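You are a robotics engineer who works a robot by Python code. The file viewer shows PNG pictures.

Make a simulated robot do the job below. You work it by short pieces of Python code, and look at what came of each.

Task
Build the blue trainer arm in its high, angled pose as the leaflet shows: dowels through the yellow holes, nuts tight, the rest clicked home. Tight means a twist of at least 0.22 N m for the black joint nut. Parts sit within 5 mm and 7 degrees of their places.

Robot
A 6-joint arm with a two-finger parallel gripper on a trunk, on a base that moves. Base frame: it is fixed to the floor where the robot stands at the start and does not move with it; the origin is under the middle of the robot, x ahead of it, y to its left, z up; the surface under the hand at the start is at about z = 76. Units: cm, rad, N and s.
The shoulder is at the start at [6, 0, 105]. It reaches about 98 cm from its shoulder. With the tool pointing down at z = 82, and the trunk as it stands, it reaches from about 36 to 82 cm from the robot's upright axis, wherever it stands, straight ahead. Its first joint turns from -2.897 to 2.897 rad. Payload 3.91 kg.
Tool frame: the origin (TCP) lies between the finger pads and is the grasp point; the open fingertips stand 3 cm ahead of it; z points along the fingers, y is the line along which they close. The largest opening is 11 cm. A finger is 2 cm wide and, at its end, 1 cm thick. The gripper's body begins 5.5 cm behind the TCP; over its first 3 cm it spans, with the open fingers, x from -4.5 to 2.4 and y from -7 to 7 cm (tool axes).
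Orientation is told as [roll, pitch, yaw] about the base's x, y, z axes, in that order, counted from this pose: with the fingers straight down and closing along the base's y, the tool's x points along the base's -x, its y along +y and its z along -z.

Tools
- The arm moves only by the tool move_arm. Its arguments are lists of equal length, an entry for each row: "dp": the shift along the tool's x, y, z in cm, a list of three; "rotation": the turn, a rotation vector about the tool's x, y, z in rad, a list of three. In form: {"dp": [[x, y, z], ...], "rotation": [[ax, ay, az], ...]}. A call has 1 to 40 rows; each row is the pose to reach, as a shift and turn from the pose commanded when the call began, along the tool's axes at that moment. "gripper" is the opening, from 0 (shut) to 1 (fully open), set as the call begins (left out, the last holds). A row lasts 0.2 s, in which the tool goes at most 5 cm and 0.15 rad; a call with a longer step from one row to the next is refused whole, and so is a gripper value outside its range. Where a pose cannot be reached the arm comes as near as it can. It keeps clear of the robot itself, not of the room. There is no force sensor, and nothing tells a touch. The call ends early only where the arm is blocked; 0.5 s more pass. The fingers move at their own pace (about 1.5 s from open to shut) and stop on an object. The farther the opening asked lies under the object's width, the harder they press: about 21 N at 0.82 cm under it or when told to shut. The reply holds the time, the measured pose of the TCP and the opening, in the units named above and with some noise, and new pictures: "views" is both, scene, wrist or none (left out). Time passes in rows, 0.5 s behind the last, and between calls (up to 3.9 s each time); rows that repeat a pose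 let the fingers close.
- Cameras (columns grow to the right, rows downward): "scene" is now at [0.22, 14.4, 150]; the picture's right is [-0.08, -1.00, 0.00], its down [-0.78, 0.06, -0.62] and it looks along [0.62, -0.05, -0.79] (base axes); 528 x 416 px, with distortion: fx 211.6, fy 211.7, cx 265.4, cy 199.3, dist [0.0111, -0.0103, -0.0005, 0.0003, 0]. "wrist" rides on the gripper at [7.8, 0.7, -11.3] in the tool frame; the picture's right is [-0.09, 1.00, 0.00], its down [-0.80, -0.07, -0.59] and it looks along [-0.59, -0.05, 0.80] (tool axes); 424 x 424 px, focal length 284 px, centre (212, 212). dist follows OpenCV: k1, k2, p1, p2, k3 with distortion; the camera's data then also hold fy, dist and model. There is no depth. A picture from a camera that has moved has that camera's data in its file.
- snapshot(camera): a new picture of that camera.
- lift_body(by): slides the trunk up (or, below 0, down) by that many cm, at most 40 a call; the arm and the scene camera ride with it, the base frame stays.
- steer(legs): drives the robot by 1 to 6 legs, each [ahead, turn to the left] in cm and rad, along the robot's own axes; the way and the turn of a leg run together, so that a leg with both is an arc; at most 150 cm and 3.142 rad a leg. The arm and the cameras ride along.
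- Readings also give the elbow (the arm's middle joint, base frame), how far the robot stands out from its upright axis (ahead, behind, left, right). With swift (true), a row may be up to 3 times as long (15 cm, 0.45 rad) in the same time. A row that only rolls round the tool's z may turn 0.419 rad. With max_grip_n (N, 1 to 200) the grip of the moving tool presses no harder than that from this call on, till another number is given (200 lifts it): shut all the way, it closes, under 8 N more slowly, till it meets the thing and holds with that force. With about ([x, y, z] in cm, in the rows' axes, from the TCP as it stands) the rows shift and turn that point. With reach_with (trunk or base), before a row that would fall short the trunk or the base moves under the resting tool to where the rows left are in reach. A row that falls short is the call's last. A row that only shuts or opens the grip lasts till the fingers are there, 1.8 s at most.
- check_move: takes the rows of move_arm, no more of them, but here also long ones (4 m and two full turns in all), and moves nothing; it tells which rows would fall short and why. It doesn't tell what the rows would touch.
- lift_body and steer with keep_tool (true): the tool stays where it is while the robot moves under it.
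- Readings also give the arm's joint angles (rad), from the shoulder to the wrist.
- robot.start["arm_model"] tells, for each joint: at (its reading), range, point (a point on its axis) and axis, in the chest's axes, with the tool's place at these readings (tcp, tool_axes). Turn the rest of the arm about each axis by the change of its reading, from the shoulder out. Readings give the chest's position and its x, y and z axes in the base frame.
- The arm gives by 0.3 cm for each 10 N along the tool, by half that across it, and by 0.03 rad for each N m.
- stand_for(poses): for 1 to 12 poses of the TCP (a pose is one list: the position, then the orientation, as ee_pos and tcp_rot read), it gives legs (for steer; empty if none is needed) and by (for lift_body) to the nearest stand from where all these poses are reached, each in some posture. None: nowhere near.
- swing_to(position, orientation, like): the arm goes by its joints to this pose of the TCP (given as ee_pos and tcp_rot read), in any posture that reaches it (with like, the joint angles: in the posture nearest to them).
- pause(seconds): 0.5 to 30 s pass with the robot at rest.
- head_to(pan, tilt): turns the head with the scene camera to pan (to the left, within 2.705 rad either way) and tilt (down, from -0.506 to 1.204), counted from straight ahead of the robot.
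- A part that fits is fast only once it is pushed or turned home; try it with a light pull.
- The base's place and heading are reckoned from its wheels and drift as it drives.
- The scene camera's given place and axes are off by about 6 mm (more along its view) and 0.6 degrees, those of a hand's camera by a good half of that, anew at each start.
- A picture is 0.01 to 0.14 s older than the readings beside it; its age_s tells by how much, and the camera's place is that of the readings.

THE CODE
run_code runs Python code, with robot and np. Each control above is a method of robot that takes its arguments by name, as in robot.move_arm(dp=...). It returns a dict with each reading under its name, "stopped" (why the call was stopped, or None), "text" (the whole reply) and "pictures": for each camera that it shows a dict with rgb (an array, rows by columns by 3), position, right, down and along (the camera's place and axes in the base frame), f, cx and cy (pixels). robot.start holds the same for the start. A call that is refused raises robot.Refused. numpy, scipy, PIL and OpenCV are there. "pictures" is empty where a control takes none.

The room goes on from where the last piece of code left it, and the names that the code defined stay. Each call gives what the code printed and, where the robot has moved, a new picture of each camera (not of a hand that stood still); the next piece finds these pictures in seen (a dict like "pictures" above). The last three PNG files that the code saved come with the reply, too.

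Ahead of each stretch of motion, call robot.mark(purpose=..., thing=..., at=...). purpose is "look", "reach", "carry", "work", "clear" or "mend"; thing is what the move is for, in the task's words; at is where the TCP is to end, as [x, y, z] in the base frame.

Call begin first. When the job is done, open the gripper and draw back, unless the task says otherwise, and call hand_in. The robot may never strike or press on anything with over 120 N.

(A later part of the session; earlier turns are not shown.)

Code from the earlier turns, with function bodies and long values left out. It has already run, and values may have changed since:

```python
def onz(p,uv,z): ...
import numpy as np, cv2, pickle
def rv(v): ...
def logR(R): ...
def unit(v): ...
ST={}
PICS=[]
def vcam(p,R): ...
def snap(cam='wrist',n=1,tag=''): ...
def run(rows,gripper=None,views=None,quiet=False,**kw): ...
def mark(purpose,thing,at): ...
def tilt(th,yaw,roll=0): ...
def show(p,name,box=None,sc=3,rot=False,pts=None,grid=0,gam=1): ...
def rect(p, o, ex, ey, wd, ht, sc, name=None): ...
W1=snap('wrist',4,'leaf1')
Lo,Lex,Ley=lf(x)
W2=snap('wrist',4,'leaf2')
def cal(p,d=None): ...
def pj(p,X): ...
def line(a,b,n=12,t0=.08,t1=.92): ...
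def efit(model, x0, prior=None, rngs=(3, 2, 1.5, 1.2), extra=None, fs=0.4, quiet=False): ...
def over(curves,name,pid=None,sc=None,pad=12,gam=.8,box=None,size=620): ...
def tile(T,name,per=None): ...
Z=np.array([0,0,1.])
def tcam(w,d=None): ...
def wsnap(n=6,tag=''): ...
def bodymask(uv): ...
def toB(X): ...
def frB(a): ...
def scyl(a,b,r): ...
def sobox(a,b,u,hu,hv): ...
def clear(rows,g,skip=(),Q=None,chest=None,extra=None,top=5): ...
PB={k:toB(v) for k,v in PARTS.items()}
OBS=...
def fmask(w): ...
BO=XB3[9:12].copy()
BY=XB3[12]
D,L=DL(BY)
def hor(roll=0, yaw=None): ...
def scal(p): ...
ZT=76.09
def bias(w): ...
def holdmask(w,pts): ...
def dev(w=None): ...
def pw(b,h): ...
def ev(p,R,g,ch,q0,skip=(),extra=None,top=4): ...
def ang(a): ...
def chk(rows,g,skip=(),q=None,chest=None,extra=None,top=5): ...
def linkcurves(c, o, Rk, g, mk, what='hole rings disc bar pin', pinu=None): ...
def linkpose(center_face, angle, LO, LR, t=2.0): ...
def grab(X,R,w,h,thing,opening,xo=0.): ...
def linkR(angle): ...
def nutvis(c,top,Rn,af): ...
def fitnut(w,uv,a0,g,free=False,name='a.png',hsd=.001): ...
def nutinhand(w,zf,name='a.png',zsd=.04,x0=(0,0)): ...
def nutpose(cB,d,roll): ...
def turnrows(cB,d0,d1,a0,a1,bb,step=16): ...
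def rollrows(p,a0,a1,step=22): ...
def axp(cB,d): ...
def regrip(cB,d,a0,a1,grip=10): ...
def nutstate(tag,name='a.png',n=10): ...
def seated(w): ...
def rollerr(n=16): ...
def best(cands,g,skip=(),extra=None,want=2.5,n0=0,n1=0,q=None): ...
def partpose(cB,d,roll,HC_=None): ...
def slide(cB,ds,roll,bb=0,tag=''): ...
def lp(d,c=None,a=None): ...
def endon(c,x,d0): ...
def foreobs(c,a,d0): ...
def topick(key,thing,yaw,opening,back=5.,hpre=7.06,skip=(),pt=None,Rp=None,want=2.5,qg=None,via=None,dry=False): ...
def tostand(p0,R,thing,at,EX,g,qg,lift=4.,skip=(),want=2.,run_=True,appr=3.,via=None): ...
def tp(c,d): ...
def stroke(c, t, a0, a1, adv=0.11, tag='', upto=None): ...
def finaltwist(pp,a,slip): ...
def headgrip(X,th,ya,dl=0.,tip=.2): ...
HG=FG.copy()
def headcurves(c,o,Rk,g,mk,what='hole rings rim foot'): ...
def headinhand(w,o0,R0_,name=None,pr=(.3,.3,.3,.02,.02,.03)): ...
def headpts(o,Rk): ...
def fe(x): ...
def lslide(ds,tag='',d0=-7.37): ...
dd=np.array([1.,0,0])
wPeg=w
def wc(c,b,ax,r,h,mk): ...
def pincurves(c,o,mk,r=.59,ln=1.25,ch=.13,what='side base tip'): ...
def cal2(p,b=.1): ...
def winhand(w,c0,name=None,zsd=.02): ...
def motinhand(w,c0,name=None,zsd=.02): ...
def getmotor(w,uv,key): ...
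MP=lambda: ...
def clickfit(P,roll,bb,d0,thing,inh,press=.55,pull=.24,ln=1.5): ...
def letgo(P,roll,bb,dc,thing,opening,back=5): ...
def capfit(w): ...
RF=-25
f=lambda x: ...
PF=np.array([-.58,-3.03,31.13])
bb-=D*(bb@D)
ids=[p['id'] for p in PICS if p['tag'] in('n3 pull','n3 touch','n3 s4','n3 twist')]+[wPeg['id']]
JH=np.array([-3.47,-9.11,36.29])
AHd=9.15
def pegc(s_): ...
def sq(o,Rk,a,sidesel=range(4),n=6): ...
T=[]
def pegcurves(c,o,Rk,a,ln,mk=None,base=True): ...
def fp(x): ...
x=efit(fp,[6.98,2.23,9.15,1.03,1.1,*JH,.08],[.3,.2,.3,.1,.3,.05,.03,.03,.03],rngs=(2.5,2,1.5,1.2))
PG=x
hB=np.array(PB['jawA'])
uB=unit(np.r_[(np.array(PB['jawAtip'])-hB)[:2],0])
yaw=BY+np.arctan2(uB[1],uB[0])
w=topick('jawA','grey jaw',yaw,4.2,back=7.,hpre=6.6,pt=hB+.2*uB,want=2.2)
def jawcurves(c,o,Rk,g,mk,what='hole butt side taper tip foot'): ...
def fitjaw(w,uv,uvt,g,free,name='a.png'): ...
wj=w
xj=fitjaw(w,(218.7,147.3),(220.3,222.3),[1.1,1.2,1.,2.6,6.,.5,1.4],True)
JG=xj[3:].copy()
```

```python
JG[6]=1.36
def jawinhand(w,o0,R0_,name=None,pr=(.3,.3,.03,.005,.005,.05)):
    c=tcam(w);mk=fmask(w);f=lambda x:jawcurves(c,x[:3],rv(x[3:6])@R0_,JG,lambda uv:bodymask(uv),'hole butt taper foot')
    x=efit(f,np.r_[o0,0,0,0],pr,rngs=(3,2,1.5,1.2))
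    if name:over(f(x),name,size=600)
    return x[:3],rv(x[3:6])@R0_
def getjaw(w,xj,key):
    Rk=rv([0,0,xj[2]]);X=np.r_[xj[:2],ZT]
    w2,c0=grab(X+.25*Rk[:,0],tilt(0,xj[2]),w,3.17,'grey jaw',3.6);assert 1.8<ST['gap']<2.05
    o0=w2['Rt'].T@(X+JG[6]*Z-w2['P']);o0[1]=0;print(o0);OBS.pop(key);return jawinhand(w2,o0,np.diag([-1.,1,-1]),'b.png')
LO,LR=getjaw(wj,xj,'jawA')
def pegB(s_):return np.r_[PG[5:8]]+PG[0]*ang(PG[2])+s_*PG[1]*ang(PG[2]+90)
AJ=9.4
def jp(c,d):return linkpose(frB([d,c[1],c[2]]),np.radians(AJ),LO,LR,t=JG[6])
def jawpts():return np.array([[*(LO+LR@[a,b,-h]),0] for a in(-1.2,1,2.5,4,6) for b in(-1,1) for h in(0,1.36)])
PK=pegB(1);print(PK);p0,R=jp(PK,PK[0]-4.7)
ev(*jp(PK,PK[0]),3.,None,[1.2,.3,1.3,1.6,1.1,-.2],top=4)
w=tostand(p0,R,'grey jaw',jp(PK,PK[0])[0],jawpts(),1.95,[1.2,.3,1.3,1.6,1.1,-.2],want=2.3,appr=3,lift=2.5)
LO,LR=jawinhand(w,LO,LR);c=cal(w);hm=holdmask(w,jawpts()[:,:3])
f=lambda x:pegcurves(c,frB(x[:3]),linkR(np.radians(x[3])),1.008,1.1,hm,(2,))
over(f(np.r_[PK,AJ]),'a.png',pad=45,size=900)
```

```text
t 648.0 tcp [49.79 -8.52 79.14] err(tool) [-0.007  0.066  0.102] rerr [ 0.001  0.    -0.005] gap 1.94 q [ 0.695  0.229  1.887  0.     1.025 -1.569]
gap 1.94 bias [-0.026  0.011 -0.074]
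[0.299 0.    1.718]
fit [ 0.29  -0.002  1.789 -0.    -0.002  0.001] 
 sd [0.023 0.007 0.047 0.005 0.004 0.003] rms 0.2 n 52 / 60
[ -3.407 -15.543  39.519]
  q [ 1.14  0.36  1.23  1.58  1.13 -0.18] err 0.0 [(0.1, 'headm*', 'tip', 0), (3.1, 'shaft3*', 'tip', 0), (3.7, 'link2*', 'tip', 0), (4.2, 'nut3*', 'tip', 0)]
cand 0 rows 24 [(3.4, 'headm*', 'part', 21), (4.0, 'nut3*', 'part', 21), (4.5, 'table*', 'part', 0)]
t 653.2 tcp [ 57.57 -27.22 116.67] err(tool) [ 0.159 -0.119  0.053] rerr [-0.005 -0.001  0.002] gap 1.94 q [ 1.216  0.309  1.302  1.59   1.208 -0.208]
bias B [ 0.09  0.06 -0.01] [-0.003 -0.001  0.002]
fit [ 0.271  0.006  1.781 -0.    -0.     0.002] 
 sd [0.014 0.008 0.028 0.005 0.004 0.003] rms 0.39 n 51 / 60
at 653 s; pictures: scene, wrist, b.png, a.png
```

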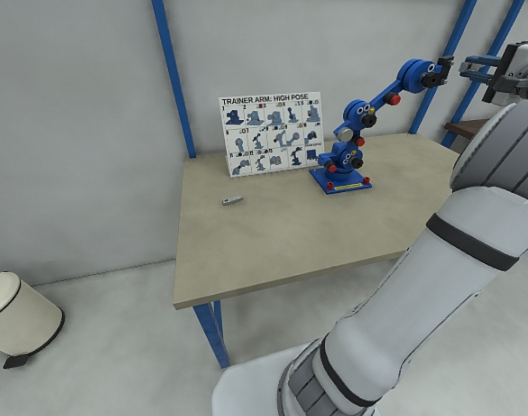

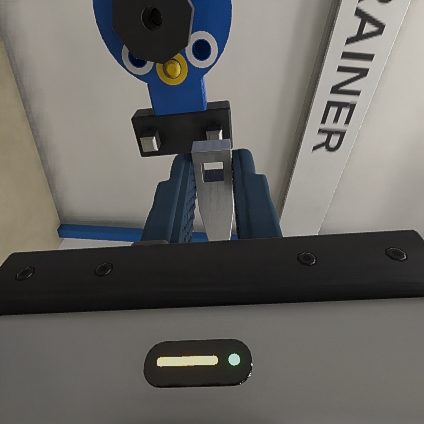

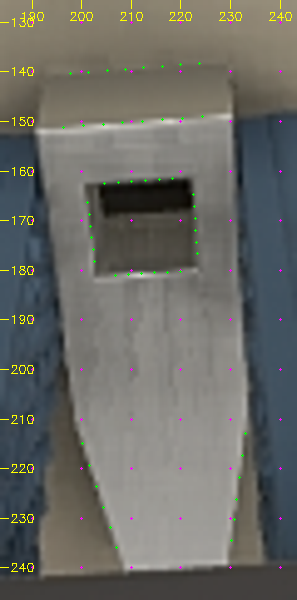

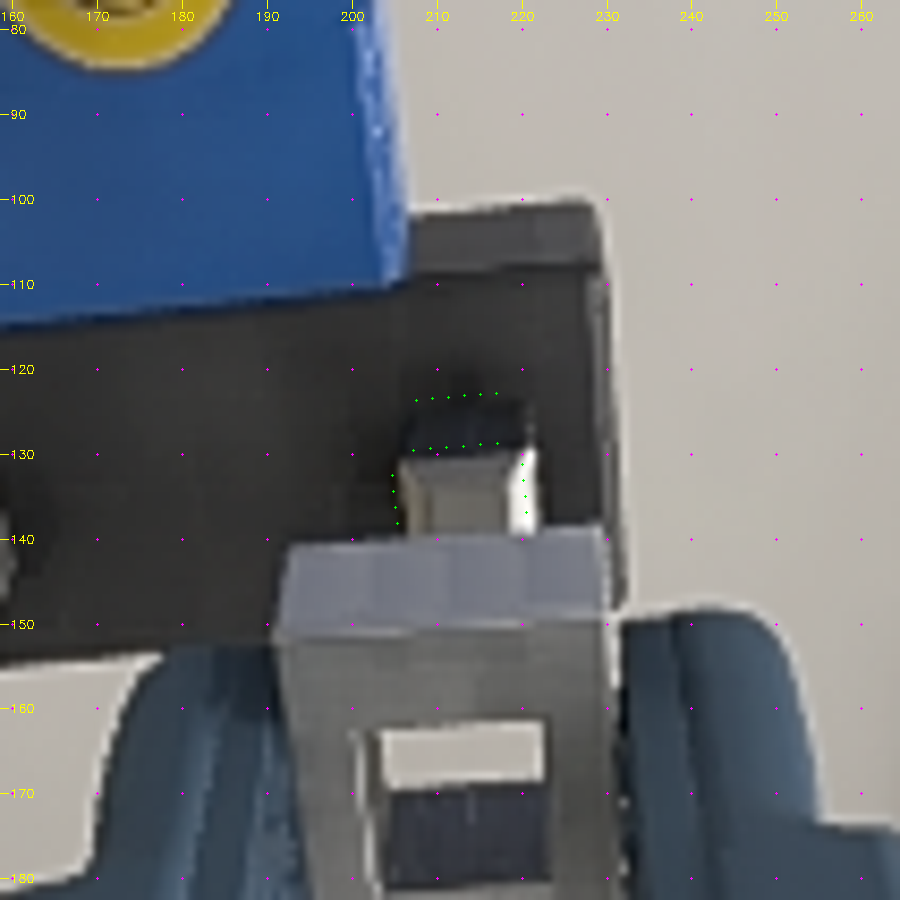

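```python
def fitpegs(w,s0,hm,both=True,name='b.png'):
    c=cal(w);P0=pegB(s0)
    def f(x):
        Rk=linkR(np.radians(x[3]));out=pegcurves(c,frB(x[:3]),Rk,1.008,1.1,hm,False)
        if both:out+=pegcurves(c,frB(x[:3]-s0*2*PG[1]*ang(x[3]+90)),Rk,1.008,1.1,hm,False)
        return out
    x=efit(f,np.r_[P0+[0,-.06,.05],AJ],[.04,.3,.3,.5 if both else .05],rngs=(2,1.5,1.2));over(f(x),name,pad=15,size=800);return x
x=fitpegs(w,1,hm);assert np.linalg.norm(x[1:3]-PK[1:])<.3 and abs(x[3]-AJ)<1
PK=np.r_[x[:3]];bb=-.6*bias(w);bb-=D*(bb@D)
def jslide(ds,tag=''):
    run([(jp(PK,d)[0]+bb,jp(PK,d)[1]) for d in ds],quiet=True);w=wsnap(6,tag);o,Rk=jawinhand(w,LO,LR,pr=(.3,.3,.2,.02,.02,.05))
    w['dc']=toB(w['P']+w['Rt']@(LO-JG[6]*LR[:,2]))[0]
    print('give',dev(w),'rot',logR(w['cR'].T@w['Rt']),'face',toB(w['P']+w['Rt']@(LO-JG[6]*LR[:,2])),'gap',ST['gap']);return w
w=jslide(PK[0]+np.array([-4.2,-3.4,-2.6,-2.,-1.6,-1.3,-1.05,-.8,-.6]))
if dev(w)[2]>-.22:
    w=jslide(PK[0]+np.array([-.3,0,.3,.5]),'jaw1 press');dc=w['dc']
    mark('work','grey jaw',jp(PK,dc)[0]);w=jslide([dc+.25,dc-.05,dc-.3],'jaw1 pull')
show(w,'a.png',(110,70,300,245),5,gam=.7)
```

```text
fit [ -3.425 -15.618  39.608   9.929] 
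 sd [0.035 0.019 0.008 0.186] rms 0.13 n 36 / 48
fit [ 0.231 -0.001  1.875 -0.002  0.011  0.011] 
 sd [0.026 0.007 0.054 0.017 0.008 0.003] rms 0.31 n 50 / 60
give [-0.007 -0.057  0.12 ] rot [-0.002 -0.002  0.004] face [ -3.905 -15.674  39.567] gap 1.94
fit [0.241 0.007 1.868 0.01  0.005 0.01 ] 
 sd [0.028 0.007 0.058 0.018 0.007 0.003] rms 0.34 n 51 / 60
give [ 0.024 -0.019 -0.389] rot [0.    0.002 0.003] face [ -3.314 -15.63   39.591] gap 1.94
fit [0.233 0.009 1.889 0.017 0.003 0.011] 
 sd [0.027 0.008 0.058 0.021 0.007 0.003] rms 0.32 n 51 / 60
give [0.046 0.024 0.137] rot [-0.002  0.     0.003] face [ -3.478 -15.603  39.636] gap 1.94
at 657 s; pictures: scene, wrist, b.png, a.png
```

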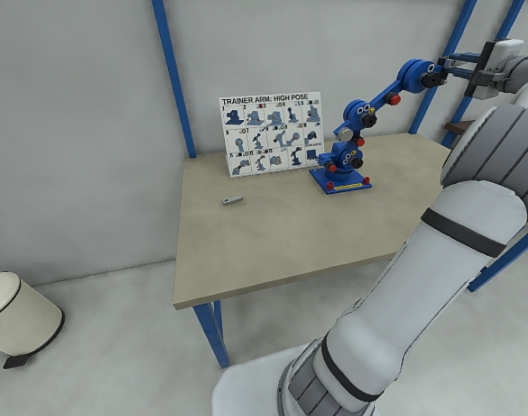

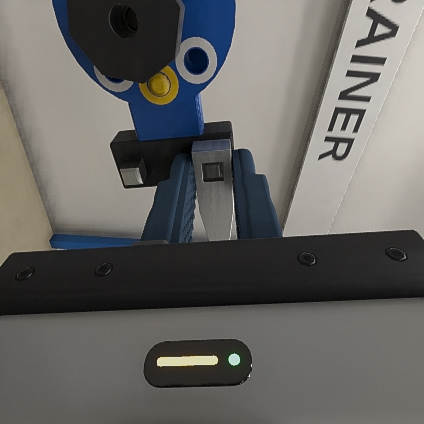

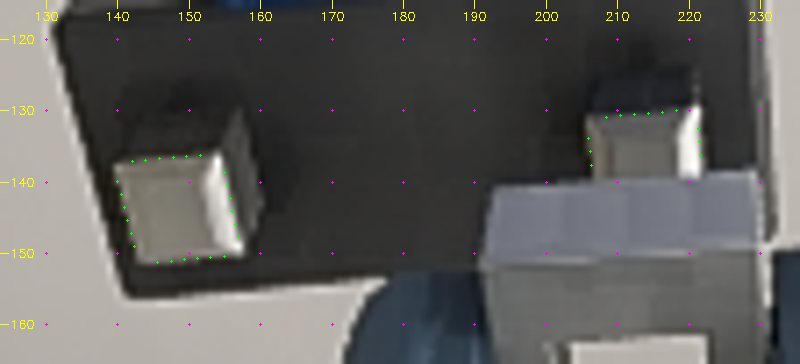

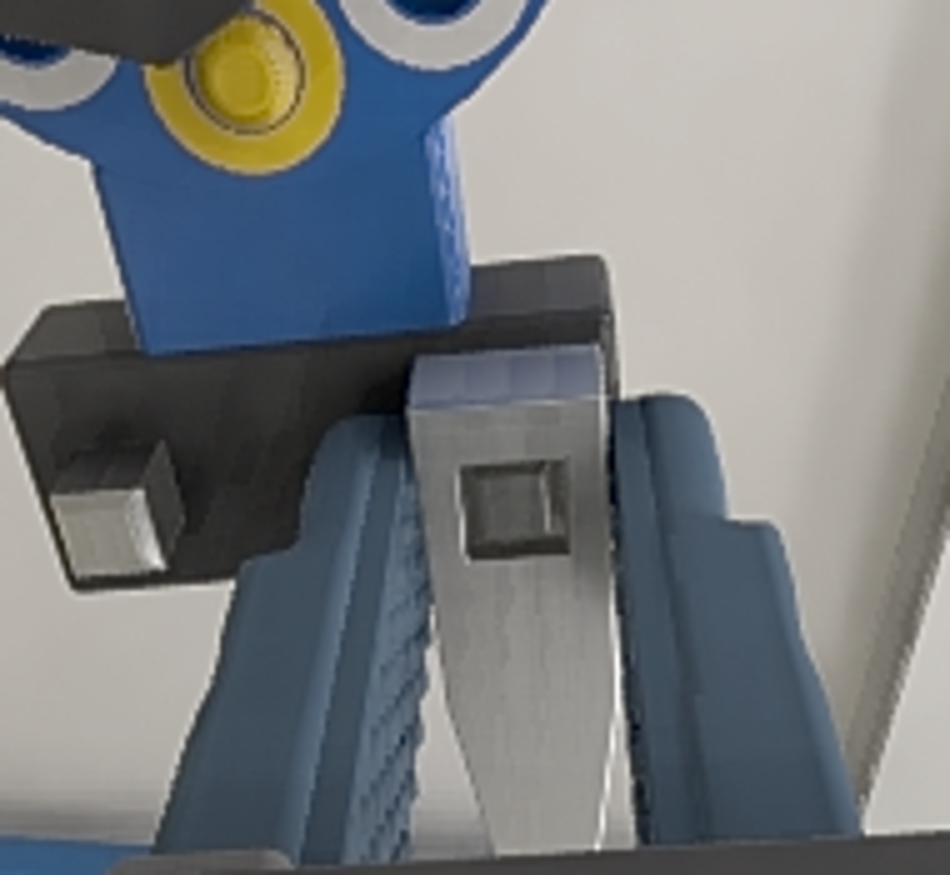

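```python
def relhead(w,name=None):
    c=tcam(w);hm=holdmask(w,jawpts()[:,:3]);o0=w['Rt'].T@(frB(np.r_[PG[5:8]]+[0,-.05,.08])-w['P']);Rk0=w['Rt'].T@linkR(np.radians(9.8))
    nm=lambda uv:hm(uv)*(uv[:,1]>62+0*uv[:,0])
    def f(x):
        Rk=rv([0,0,x[3]])@Rk0;o=x[:3];u,v,n=Rk.T;out=[q for q in linkcurves(c,o,Rk,HG,nm,'rings')]
        out+=[(c,k,'lum',hm) for k in sq(o+6.9*u-SP*2.208*v+1.1*n,Rk,1.008)]
        return out
    x=efit(f,np.r_[o0,0],[.3,.3,.3,.02],rngs=(2.5,2,1.5,1.2))
    if name:over(f(x),name,size=700)
    return x
SP=1
wa=[p for p in PICS if p['tag']=='jaw1 press'][-1];wb=w
xa=relhead(wa);xb=relhead(wb,'b.png');print(xb-xa)
d_=np.abs(wa['rgb'].astype(int)-wb['rgb']).astype(np.uint8)*4
tile([show(wa,None,(100,60,260,220),4),show(wb,None,(100,60,260,220),4),show(np.clip(d_,0,255),None,(100,60,260,220),4)],'a.png',3)
```

```text
fit [ 7.181 -2.247  3.087  0.   ] 
 sd [0.008 0.009 0.025 0.002] rms 0.44 n 77 / 126
fit [ 7.184 -2.242  3.076  0.001] 
 sd [0.008 0.009 0.025 0.002] rms 0.44 n 78 / 126
[ 0.003  0.005 -0.012  0.001]
at 657 s; pictures: b.png, a.png
```

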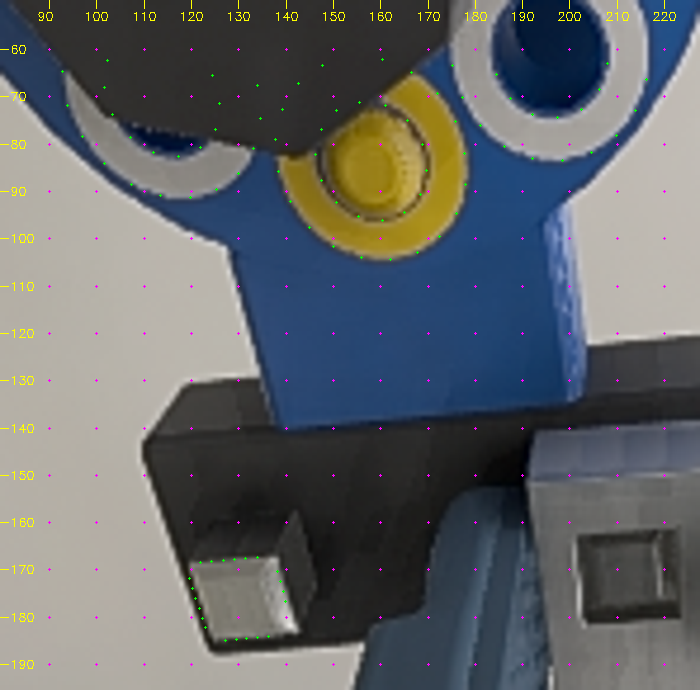

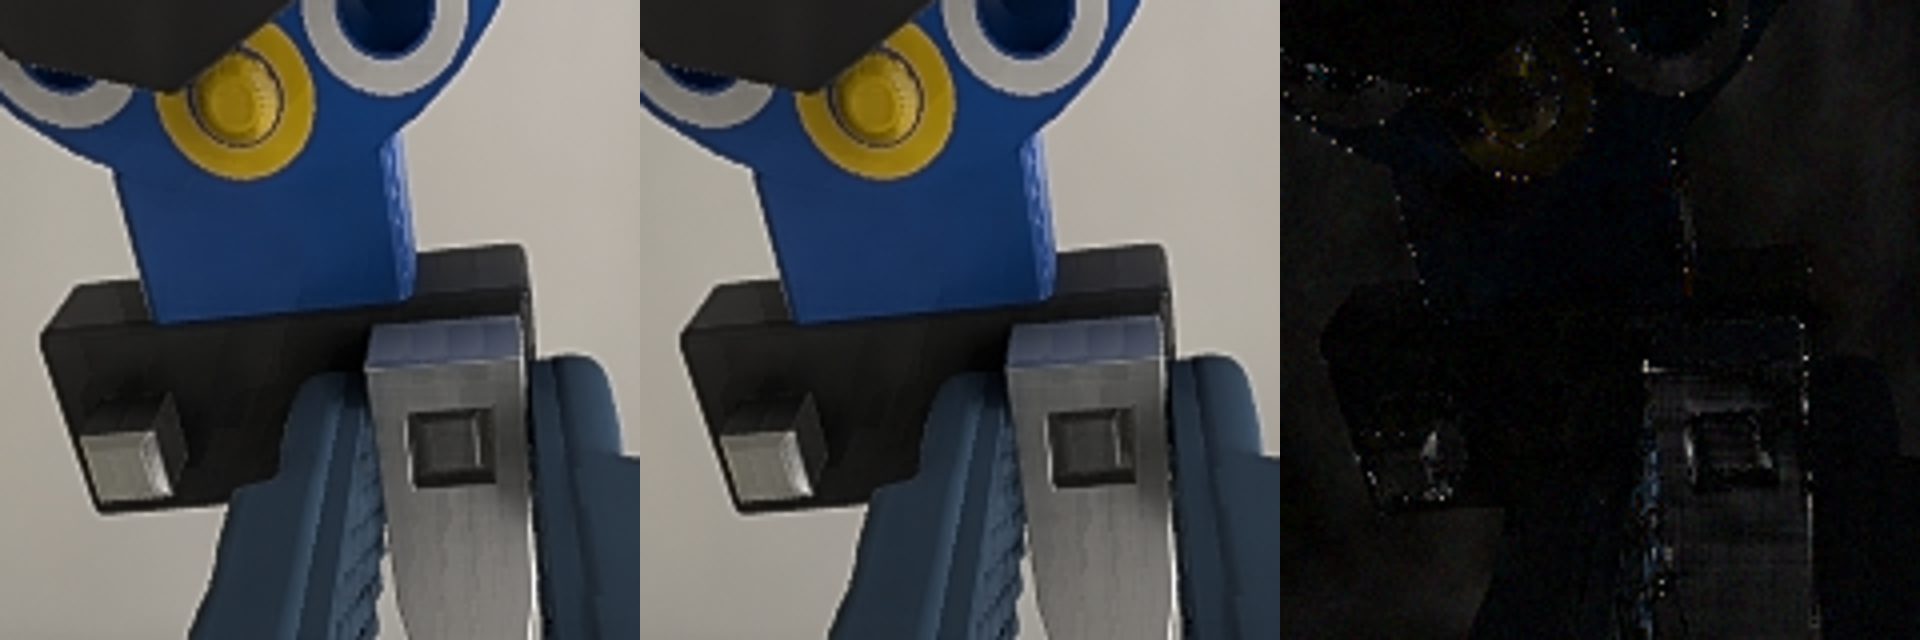

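```python
w=jslide([dc-.43],'jaw1 pull2');xc=relhead(w);print(xc-xa)
```

```text
fit [0.235 0.01  1.884 0.016 0.004 0.011] 
 sd [0.027 0.008 0.058 0.02  0.007 0.003] rms 0.31 n 51 / 60
give [0.052 0.007 0.217] rot [-0.003 -0.001  0.003] face [ -3.527 -15.604  39.622] gap 1.94
fit [ 7.183 -2.243  3.073  0.001] 
 sd [0.008 0.009 0.025 0.002] rms 0.45 n 78 / 126
[ 0.002  0.004 -0.015  0.001]
at 658 s; pictures: scene, wrist
```

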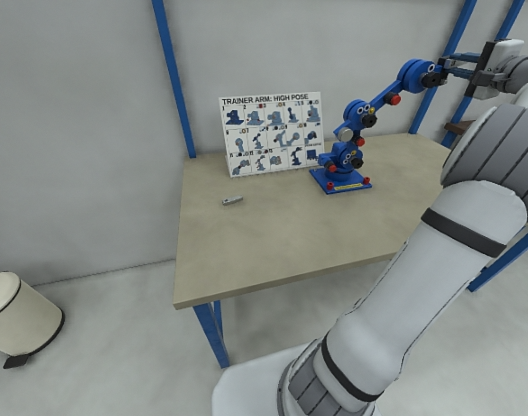

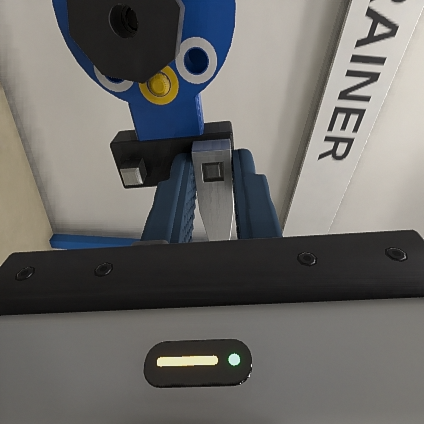

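```python
mark('clear','grey jaw',ST['p']-5*D);p,R=jp(PK,-3.47)
run([(p+bb,R)],quiet=True);run([(p+bb,R)],gripper=3.3/11,quiet=True)
w=wsnap(6,'jaw1 released');show(w,'b.png',(110,70,300,245),3,gam=.7)
OBS['jaw1']=sobox(PK-1.2*ang(9.8)-.7*dd,PK+6*ang(9.8)-.7*dd,dd,.7,1.0)
PB['jawB']=[2.4,45.55,0];hB=np.array(PB['jawB']);uB=unit([3.45-2.4,39.7-45.55,0]);yaw=BY+np.arctan2(uB[1],uB[0])
rows=topick('jawB','grey jaw',yaw,3.3,back=6.,hpre=6.6,pt=hB+.2*uB,want=2.4,dry=True);ok,c_=chk(rows,3.3);assert ok and c_>.4
mark('reach','grey jaw',rows[-1][0]);run(rows);w=wsnap(8,'jawB pre')
c=cal(w);uv=pj(c,[pw(hB,1.36),pw(hB+6*uB,1.36)]);print(uv)
show(w,'a.png',(140,80,290,250),5,grid=10,gam=.8,pts=uv)
```

```text
cand 2 rows 21 [(3.1, 'nut3*', 'tip', 0), (3.5, 'table*', 'tip', 17), (5.2, 'shaft3*', 'tip', 0)]
n 21 err 0.0 q [-0.21  0.38  1.56  0.    1.2   1.61] step [0.13 0.09 0.11 0.09 0.05 0.11] marg 0.69 2 minJ6 1.13 
    [(0.8, 'jaw1*', 'tip', 0), (0.9, 'headm*', 'tip', 0), (2.7, 'jawB*', 'tip', 20), (3.1, 'nut3*', 'tip', 3), (3.5, 'table*', 'tip', 20)]
t 663.6 tcp [57.36 35.32 82.77] err(tool) [ 0.002 -0.036 -0.08 ] rerr [ 0.002 -0.    -0.001] gap 3.26 q [-0.208  0.38   1.566  0.     1.196  1.609]
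[[213.856 146.13 ]
 [220.624 221.247]]
at 664 s; pictures: scene, wrist, b.png, a.png
```

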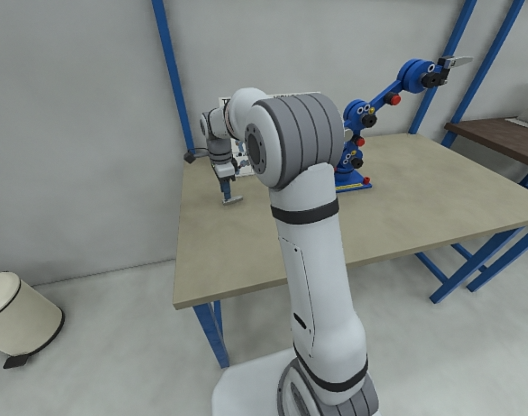

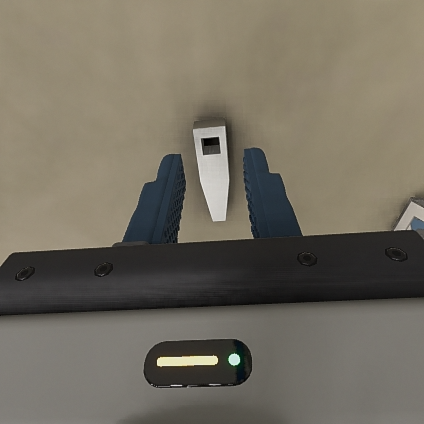

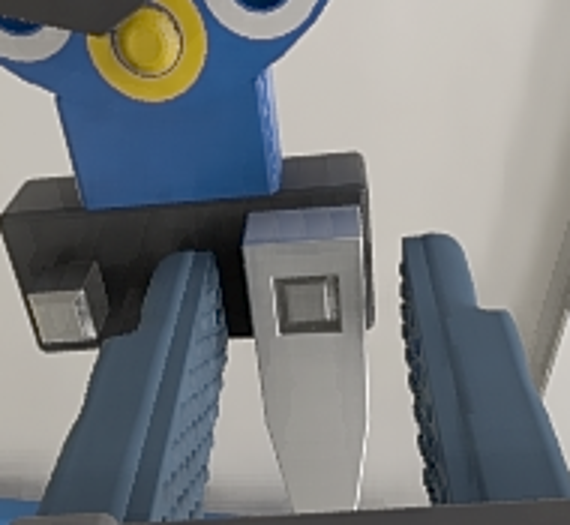

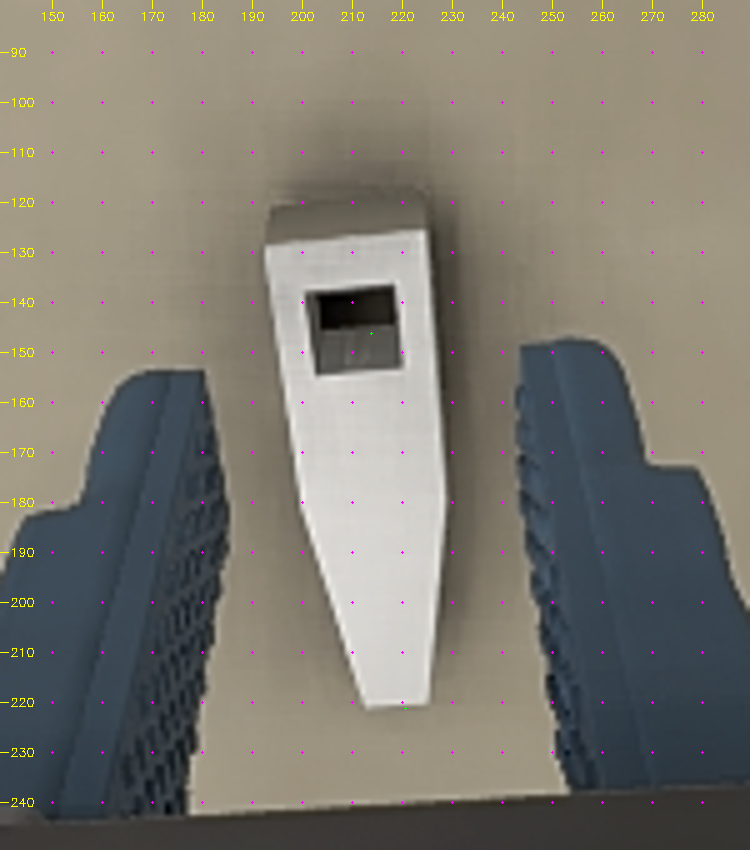

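```python
wj=w;xj=fitjaw(w,(210.5,145.5),(219,221),JG,False,None);assert np.sqrt((efit.r[:-10]**2).mean())<.5
LO,LR=getjaw(wj,xj,'jawB');AJ=9.8
PK=pegB(-1)+[0,-.07,.08];print(PK);p0,R=jp(PK,PK[0]-4.7)
ev(*jp(PK,PK[0]),3.,None,[1.2,.3,1.3,1.6,1.1,-.2],top=4)
w=tostand(p0,R,'grey jaw',jp(PK,PK[0])[0],jawpts(),1.95,[1.2,.3,1.3,1.6,1.1,-.2],want=2.3,appr=3,lift=3)
LO,LR=jawinhand(w,LO,LR);c=cal(w);hm=holdmask(w,jawpts()[:,:3])
def f(x):
    Rk=linkR(np.radians(AJ));out=pegcurves(c,frB(x[:3]),Rk,1.008,1.1,hm,False)
    return out+[(c,k,'lum',hm) for k in [line(frB(x[:3])+2*PG[1]*Rk[:,1]-1.2*Rk[:,0]-1.36*D+s_*Rk[:,1],frB(x[:3])+2*PG[1]*Rk[:,1]-1.2*Rk[:,0]-1.36*D+(s_+.9)*Rk[:,1],4) for s_ in(-.9,0)]]
x=efit(f,PK,[.03,.3,.3],rngs=(2,1.5,1.2));over(f(x),'a.png',pad=30,size=900)
```

```text
fit [57.105 35.476 -1.157  1.1    1.204  0.992  2.504  6.007  0.482  1.36 ] 
 sd [0.005 0.005 0.002 0.    0.    0.    0.    0.    0.    0.   ] rms 0.24 n 87 / 89
t 665.5 tcp [57.16 35.2  79.12] err(tool) [ 0.    -0.088  0.124] rerr [ 0.002  0.    -0.006] gap 1.97 q [-0.208  0.405  1.628  0.     1.11   1.592]
gap 1.97 bias [-0.001 -0.009 -0.082]
[0.282 0.    1.713]
fit [ 0.202 -0.007  1.714 -0.     0.002  0.   ] 
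 sd [0.014 0.007 0.026 0.005 0.005 0.003] rms 0.26 n 48 / 60
[ -3.407 -16.361  35.246]
  q [ 1.14  0.38  1.32  1.63  1.13 -0.31] err 0.0 [(0.0, 'headm*', 'tip', 0), (0.9, 'jaw1*', 'finger', 0), (3.1, 'shaft3*', 'tip', 0), (3.7, 'link2*', 'tip', 0)]
cand 0 rows 20 [(2.6, 'weightm', 'body', 6), (2.9, 'nut2', 'body', 7), (3.0, 'nut2*', 'tip', 10)]
t 670.0 tcp [ 57.79 -28.05 112.4 ] err(tool) [ 0.025 -0.128  0.011] rerr [ 0.    -0.002 -0.002] gap 1.95 q [ 1.222  0.328  1.391  1.627  1.213 -0.33 ]
bias B [ 0.017 -0.056 -0.043] [ 0.001 -0.002 -0.001]
fit [ 0.197  0.005  1.713 -0.    -0.002 -0.003] 
 sd [0.014 0.008 0.027 0.005 0.005 0.004] rms 0.31 n 49 / 60
fit [ -3.405 -16.387  35.291] 
 sd [0.03  0.013 0.009] rms 0.11 n 24 / 32
at 670 s; pictures: scene, wrist, b.png, a.png
```

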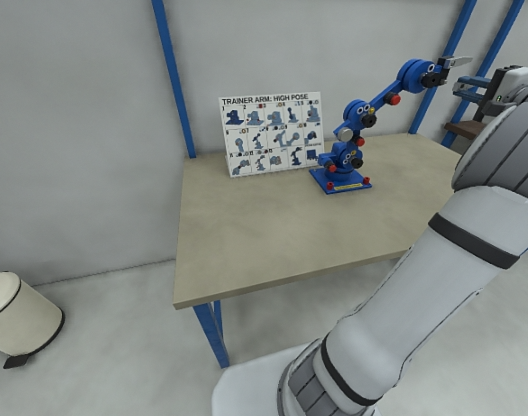

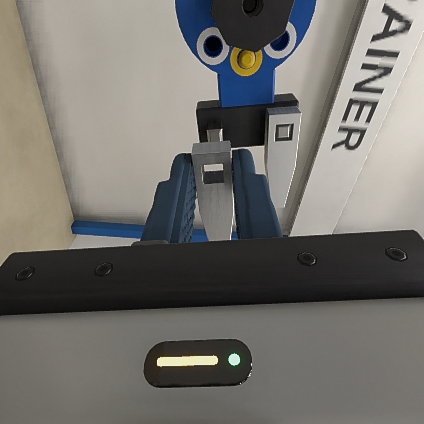

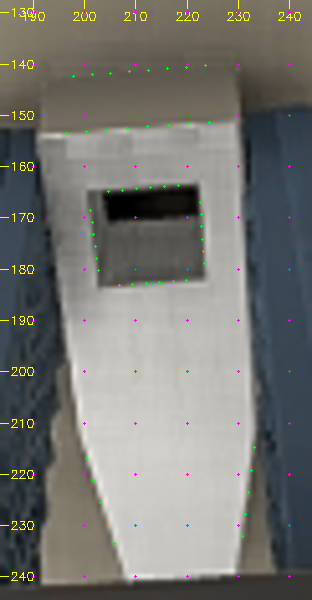

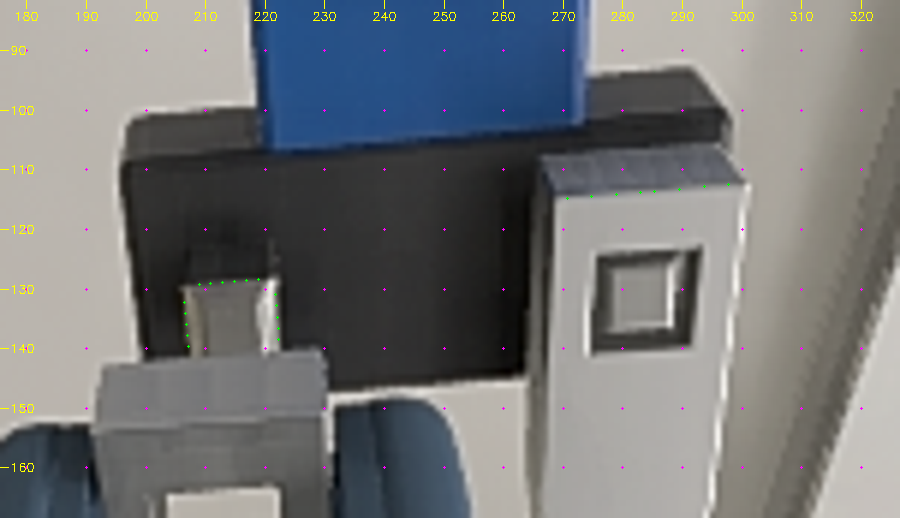

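```python
PK=x[:3].copy();bb=-.6*bias(w);bb-=D*(bb@D)
w=jslide(PK[0]+np.array([-4.2,-3.4,-2.6,-2.,-1.6,-1.3,-1.05,-.8,-.6]))
if dev(w)[2]>-.22:
    wa=w=jslide(PK[0]+np.array([-.3,0,.3,.52]),'jaw2 press');dc=w['dc']
    mark('work','grey jaw',jp(PK,dc)[0]);w=jslide([dc+.25,dc-.1,dc-.42],'jaw2 pull')
    def rh(w):
        c=tcam(w);o0=w['Rt'].T@(frB(np.r_[PG[5:8]]+[0,-.05,.08])-w['P']);Rk0=w['Rt'].T@linkR(np.radians(9.8))
        def f(x):
            Rk=rv([0,0,x[3]])@Rk0;o=x[:3];u,v,n=Rk.T
            return linkcurves(c,o,Rk,HG,lambda uv:1.*(uv[:,1]>70),'rings')+[(c,k,'lum',None) for k in sq(o+6.9*u+2.208*v+1.36*n,Rk,1.1)]
        return efit(f,np.r_[o0,0],[.3,.3,.3,.02],rngs=(3,2.5,2,1.5,1.2))
    print(rh(w)-rh(wa))
    d_=np.abs(wa['rgb'].astype(int)-w['rgb'])*4
    tile([show(wa,None,(170,50,340,220),3.5),show(w,None,(170,50,340,220),3.5),show(np.clip(d_,0,255).astype(np.uint8),None,(170,50,340,220),3.5)],'a.png',3)
```

```text
fit [0.156 0.003 1.807 0.009 0.011 0.011] 
 sd [0.027 0.007 0.056 0.018 0.008 0.003] rms 0.34 n 51 / 60
give [-0.03   0.031  0.075] rot [ 0.002 -0.003 -0.004] face [ -3.93  -16.387  35.349] gap 1.95
fit [ 0.203  0.006  1.724  0.006 -0.004  0.006] 
 sd [0.031 0.009 0.063 0.016 0.007 0.005] rms 0.45 n 50 / 60
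give [ 0.046 -0.06  -0.464] rot [ 0.002  0.002 -0.003] face [ -3.35  -16.315  35.244] gap 1.95
fit [ 0.234  0.015  1.662  0.006 -0.009  0.003] 
 sd [0.029 0.008 0.059 0.017 0.007 0.004] rms 0.35 n 49 / 60
give [-0.023 -0.108  0.36 ] rot [ 0.    -0.002 -0.002] face [ -3.41  -16.402  35.214] gap 1.95
fit [ 7.138  2.18   2.995 -0.004] 
 sd [0.008 0.007 0.021 0.001] rms 0.2 n 62 / 126
fit [ 7.133  2.18   3.021 -0.005] 
 sd [0.008 0.007 0.02  0.001] rms 0.18 n 62 / 126
[ 0.005 -0.    -0.026  0.001]
at 674 s; pictures: scene, wrist, a.png
```

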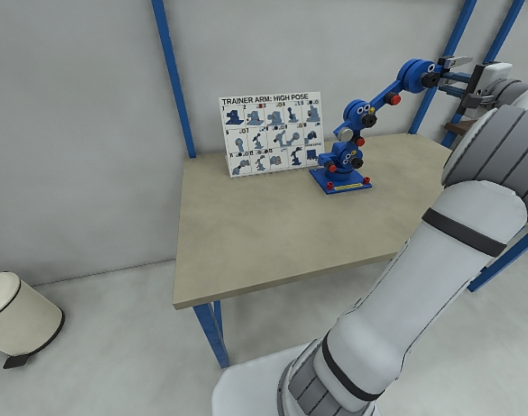

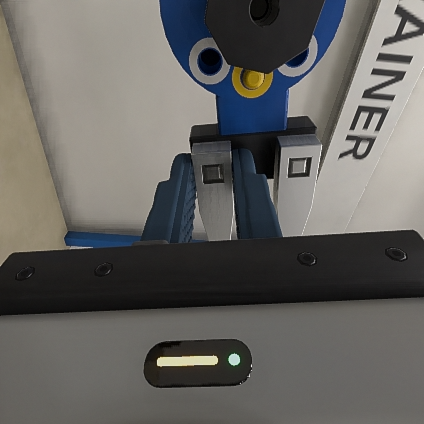

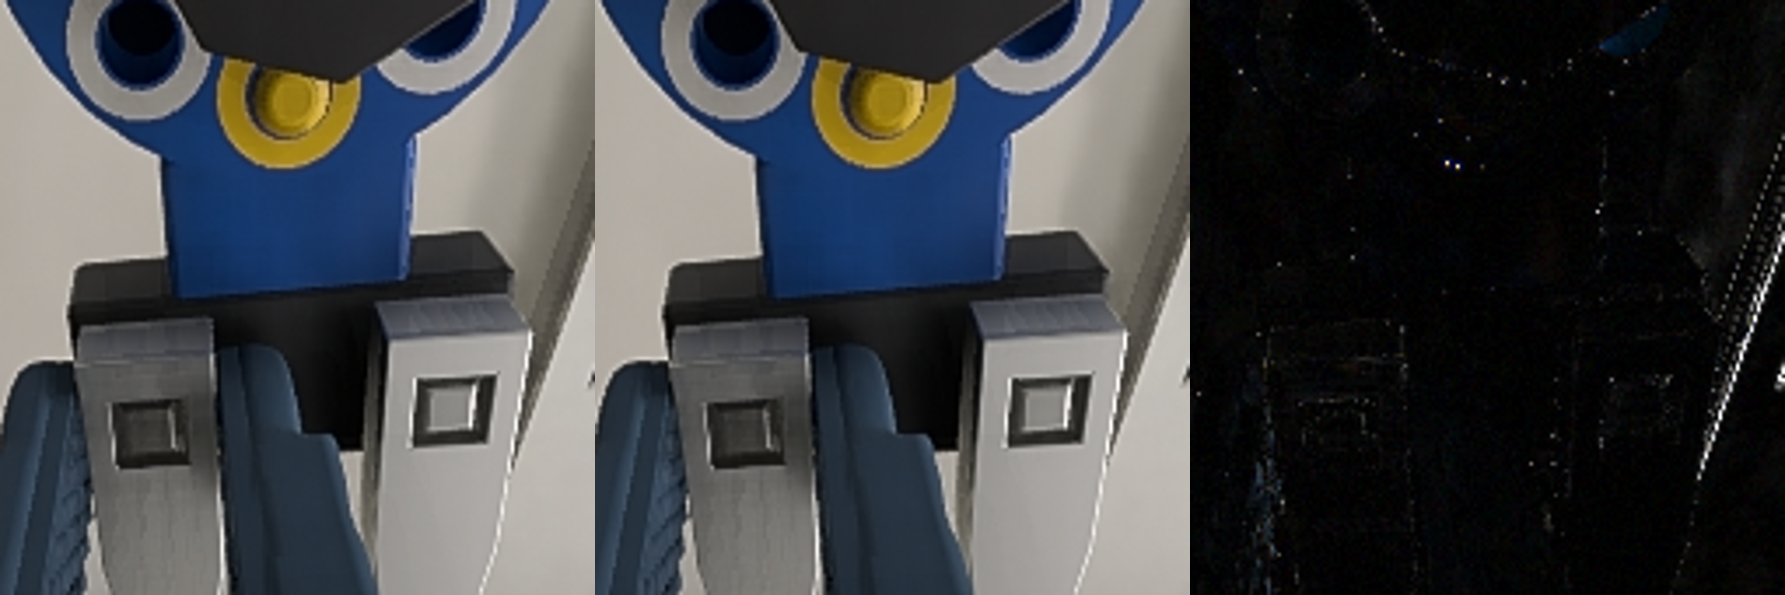

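```python
p,R=jp(PK,-3.42)
OBS['jaw2']=sobox(PK-1.2*ang(9.8)-.7*dd,PK+6*ang(9.8)-.7*dd,dd,.7,1.0)
# end pose: well in front of the trainer, hand camera looking at it
ec=frB([-33.,-4.,30.]);look=unit(frB([0,-4.,21.])-ec)
zt_=rv(-np.radians(19)*L)@look if False else None
best_=None
for pitch in(-10,0,10):
    Rf=rv(np.radians(pitch)*L)@hor(0)
    for pos in([-24,-8,40],[-22,-12,36]):
        pf=frB(pos);cam=vcam(pf,Rf);uv=pj(cam,frB(np.array([[0,9,0],[0,-9,0],[0,9,22],[-4,-22,41],[0,-9,40]])))
        print(pitch,pos,uv.round().tolist(),end='');ev(pf,Rf,11,None,[1.3,0,1.8,1.6,1.3,1.4],top=1)
```

```text
-10 [-24, -8, 40] [[143.0, 348.0], [238.0, 343.0], [115.0, 252.0], [344.0, 107.0], [223.0, 122.0]]  q [1.43 0.03 1.74 1.77 1.46 1.35] err 0.0 [(13.3, 'table', 'arm', 0)]
-10 [-22, -12, 36] [[114.0, 344.0], [215.0, 339.0], [77.0, 238.0], [315.0, 69.0], [185.0, 91.0]]  q [1.4  0.15 1.71 1.79 1.45 1.26] err 0.0 [(11.9, 'nut3*', 'tip', 0)]
0 [-24, -8, 40] [[146.0, 304.0], [235.0, 299.0], [114.0, 218.0], [350.0, 71.0], [221.0, 85.0]]  q [1.44 0.03 1.65 1.59 1.43 1.46] err 0.0 [(13.3, 'table', 'arm', 0)]
0 [-22, -12, 36] [[118.0, 301.0], [213.0, 295.0], [75.0, 207.0], [321.0, 30.0], [180.0, 52.0]]  q [1.41 0.14 1.63 1.6  1.4  1.38] err 0.0 [(12.1, 'nut3*', 'tip', 0)]
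10 [-24, -8, 40] [[147.0, 263.0], [232.0, 258.0], [111.0, 185.0], [359.0, 31.0], [218.0, 44.0]]  q [1.43 0.03 1.55 1.4  1.42 1.59] err 0.0 [(13.3, 'table', 'arm', 0)]
10 [-22, -12, 36] [[120.0, 262.0], [211.0, 256.0], [70.0, 175.0], [331.0, -15.0], [172.0, 7.0]]  q [1.4  0.13 1.53 1.41 1.38 1.5 ] err 0.0 [(11.9, 'nut3*', 'tip', 0)]
at 674 s; pictures: none, as the robot has not moved
```

```python
pe=p-15*D
rowsA=[(p+bb-d*D,R) for d in(.8,2.2,4.)];rowsB=[(p+bb-d*D,R) for d in(6.5,9.5,12.3,14.2,15.)]
print(chk(rowsA+rowsB,3.1,top=3));print(clear(rowsB,11,top=2))
mark('clear','grey jaw',pe)
run([(p+bb,R)],quiet=True);run([(p+bb,R)],gripper=3.1/11,quiet=True)
run(rowsA,quiet=True);run(rowsB,gripper=1.)
s=snap('scene',12);w=wsnap(8,'end')
show(s,'a.png',(295,35,495,205),6,gam=.8);show(w,'b.png',(0,0,424,250),2.5,gam=.8)
```

```text
n 8 err 0.0 q [ 1.41  0.25  1.49  1.6   1.41 -0.34] step [0.05 0.02 0.03 0.01 0.05 0.01] marg 0.6 4 minJ6 1.14 
    [(0.5, 'jaw2*', 'tip', 0), (0.8, 'headm*', 'tip', 0), (0.8, 'jaw1*', 'tip', 0)]
(np.True_, 0.5)
[(5.2, 'headm*', 'tip', 0), (5.2, 'jaw1*', 'tip', 0)]
t 677.9 tcp [ 47.82 -30.29 112.59] err(tool) [0.013 0.002 0.103] rerr [-0.003 -0.001 -0.002] gap 11.0 q [ 1.412  0.257  1.491  1.602  1.405 -0.349]
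at 678 s; pictures: scene, wrist, a.png, b.png
```

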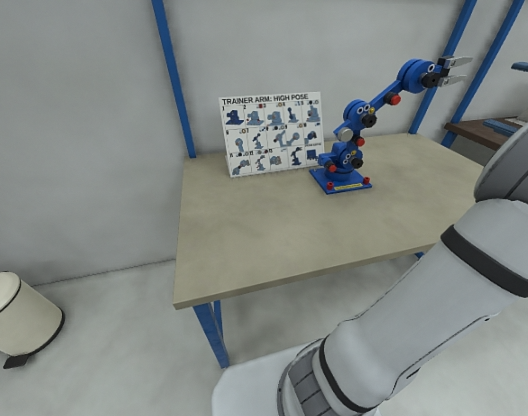

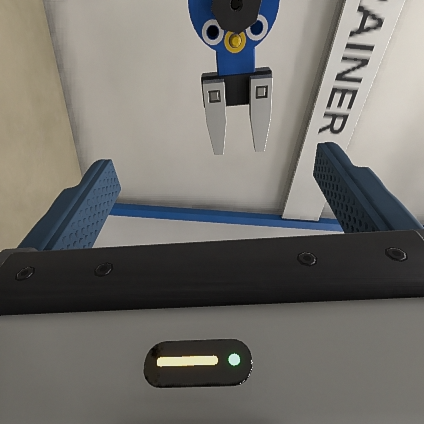

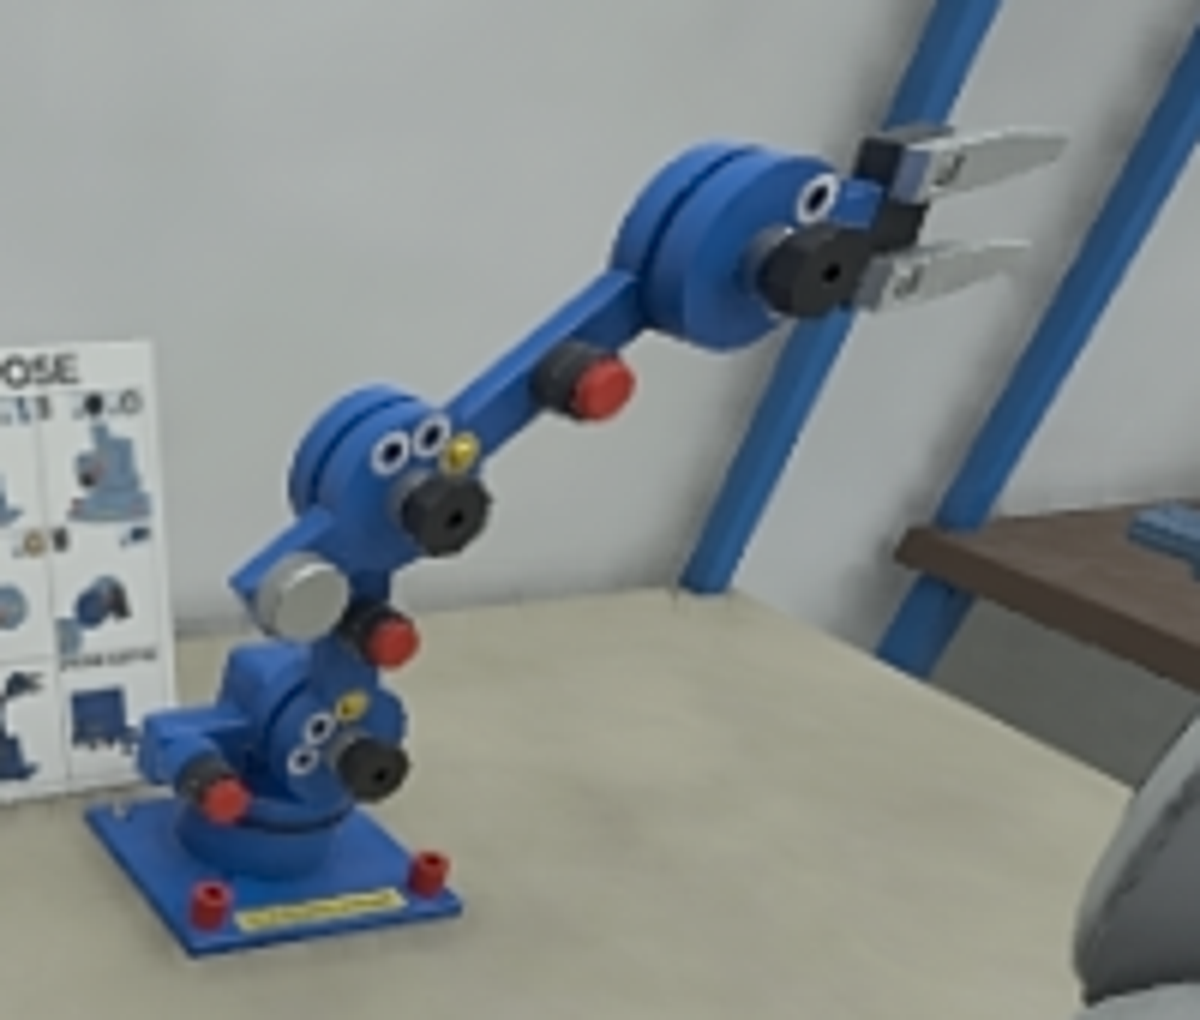

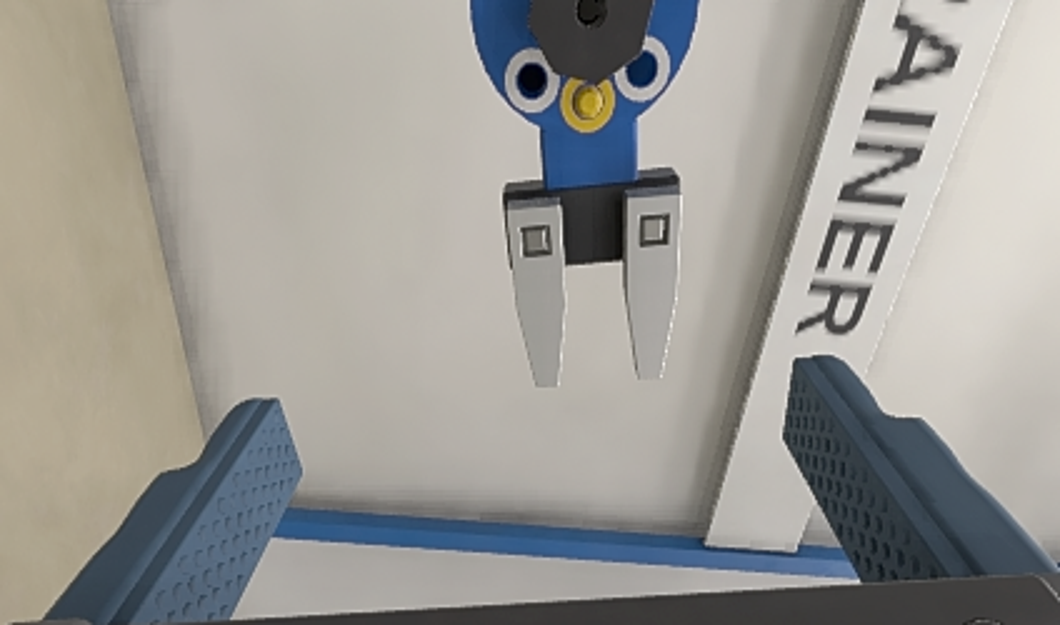

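```python
bl=toB(onz(scal(s),(330,189),BO[2]));br=toB(onz(scal(s),(366,183),BO[2]));print(bl,br)
T=[]
for nm,b in(('L',bl),('R',br)):
    cand=[]
    for p in PICS[78:]:
        if p['cam']=='wrist' and 'P' in p:
            X=frB([b[0],b[1],1.]);uv=pj(cal(p),[X])[0];dist=np.linalg.norm(p['position']-X)
            if 22<uv[0]<402 and 22<uv[1]<228 and dist<26 and (X-p['position'])@p['along']>0:cand.append((p['id'],p['tag'],uv.round(),round(dist,1),round(toB(p['position'])[2],1)))
    print(nm,cand)
    for i,_,uv,_,_ in cand[:4]:T.append(show(PICS[i],None,(uv[0]-45,uv[1]-45,uv[0]+45,uv[1]+45),4,gam=.7))
tile(T,'a.png',4)
a1=rect(W1,Lo+Lex*8+Ley*-.3,Lex,Ley,8.6,9.3,70);a2=rect(W2,Lo+Lex*32.4+Ley*17.6,Lex,Ley,8.6,9.3,70);tile([a1,a2],'b.png')
```

```text
[-0.084  7.434  0.   ] [ 0.219 -7.794  0.   ]
L []
R [(80, 'nut standoff', array([ 24., 168.]), np.float64(22.0), np.float64(5.7))]
at 678 s; pictures: a.png, b.png
```

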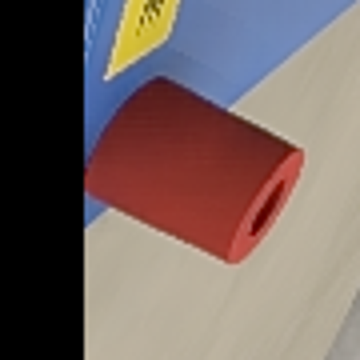

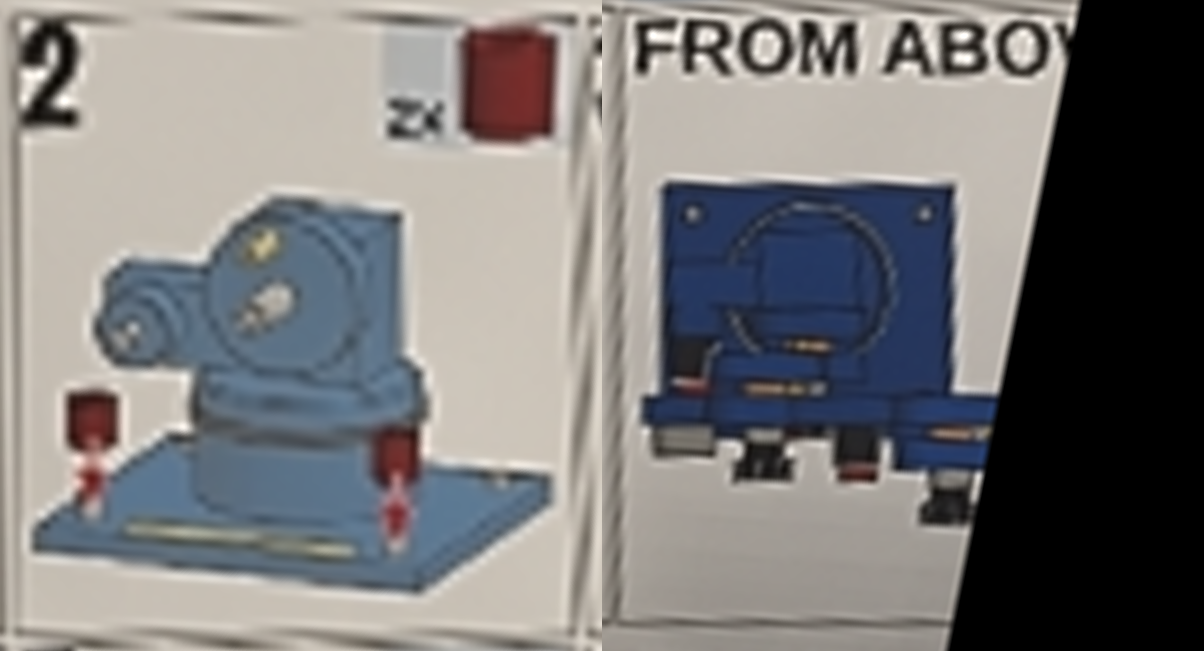

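Request:
hand_in()

```text
Handed in.
```

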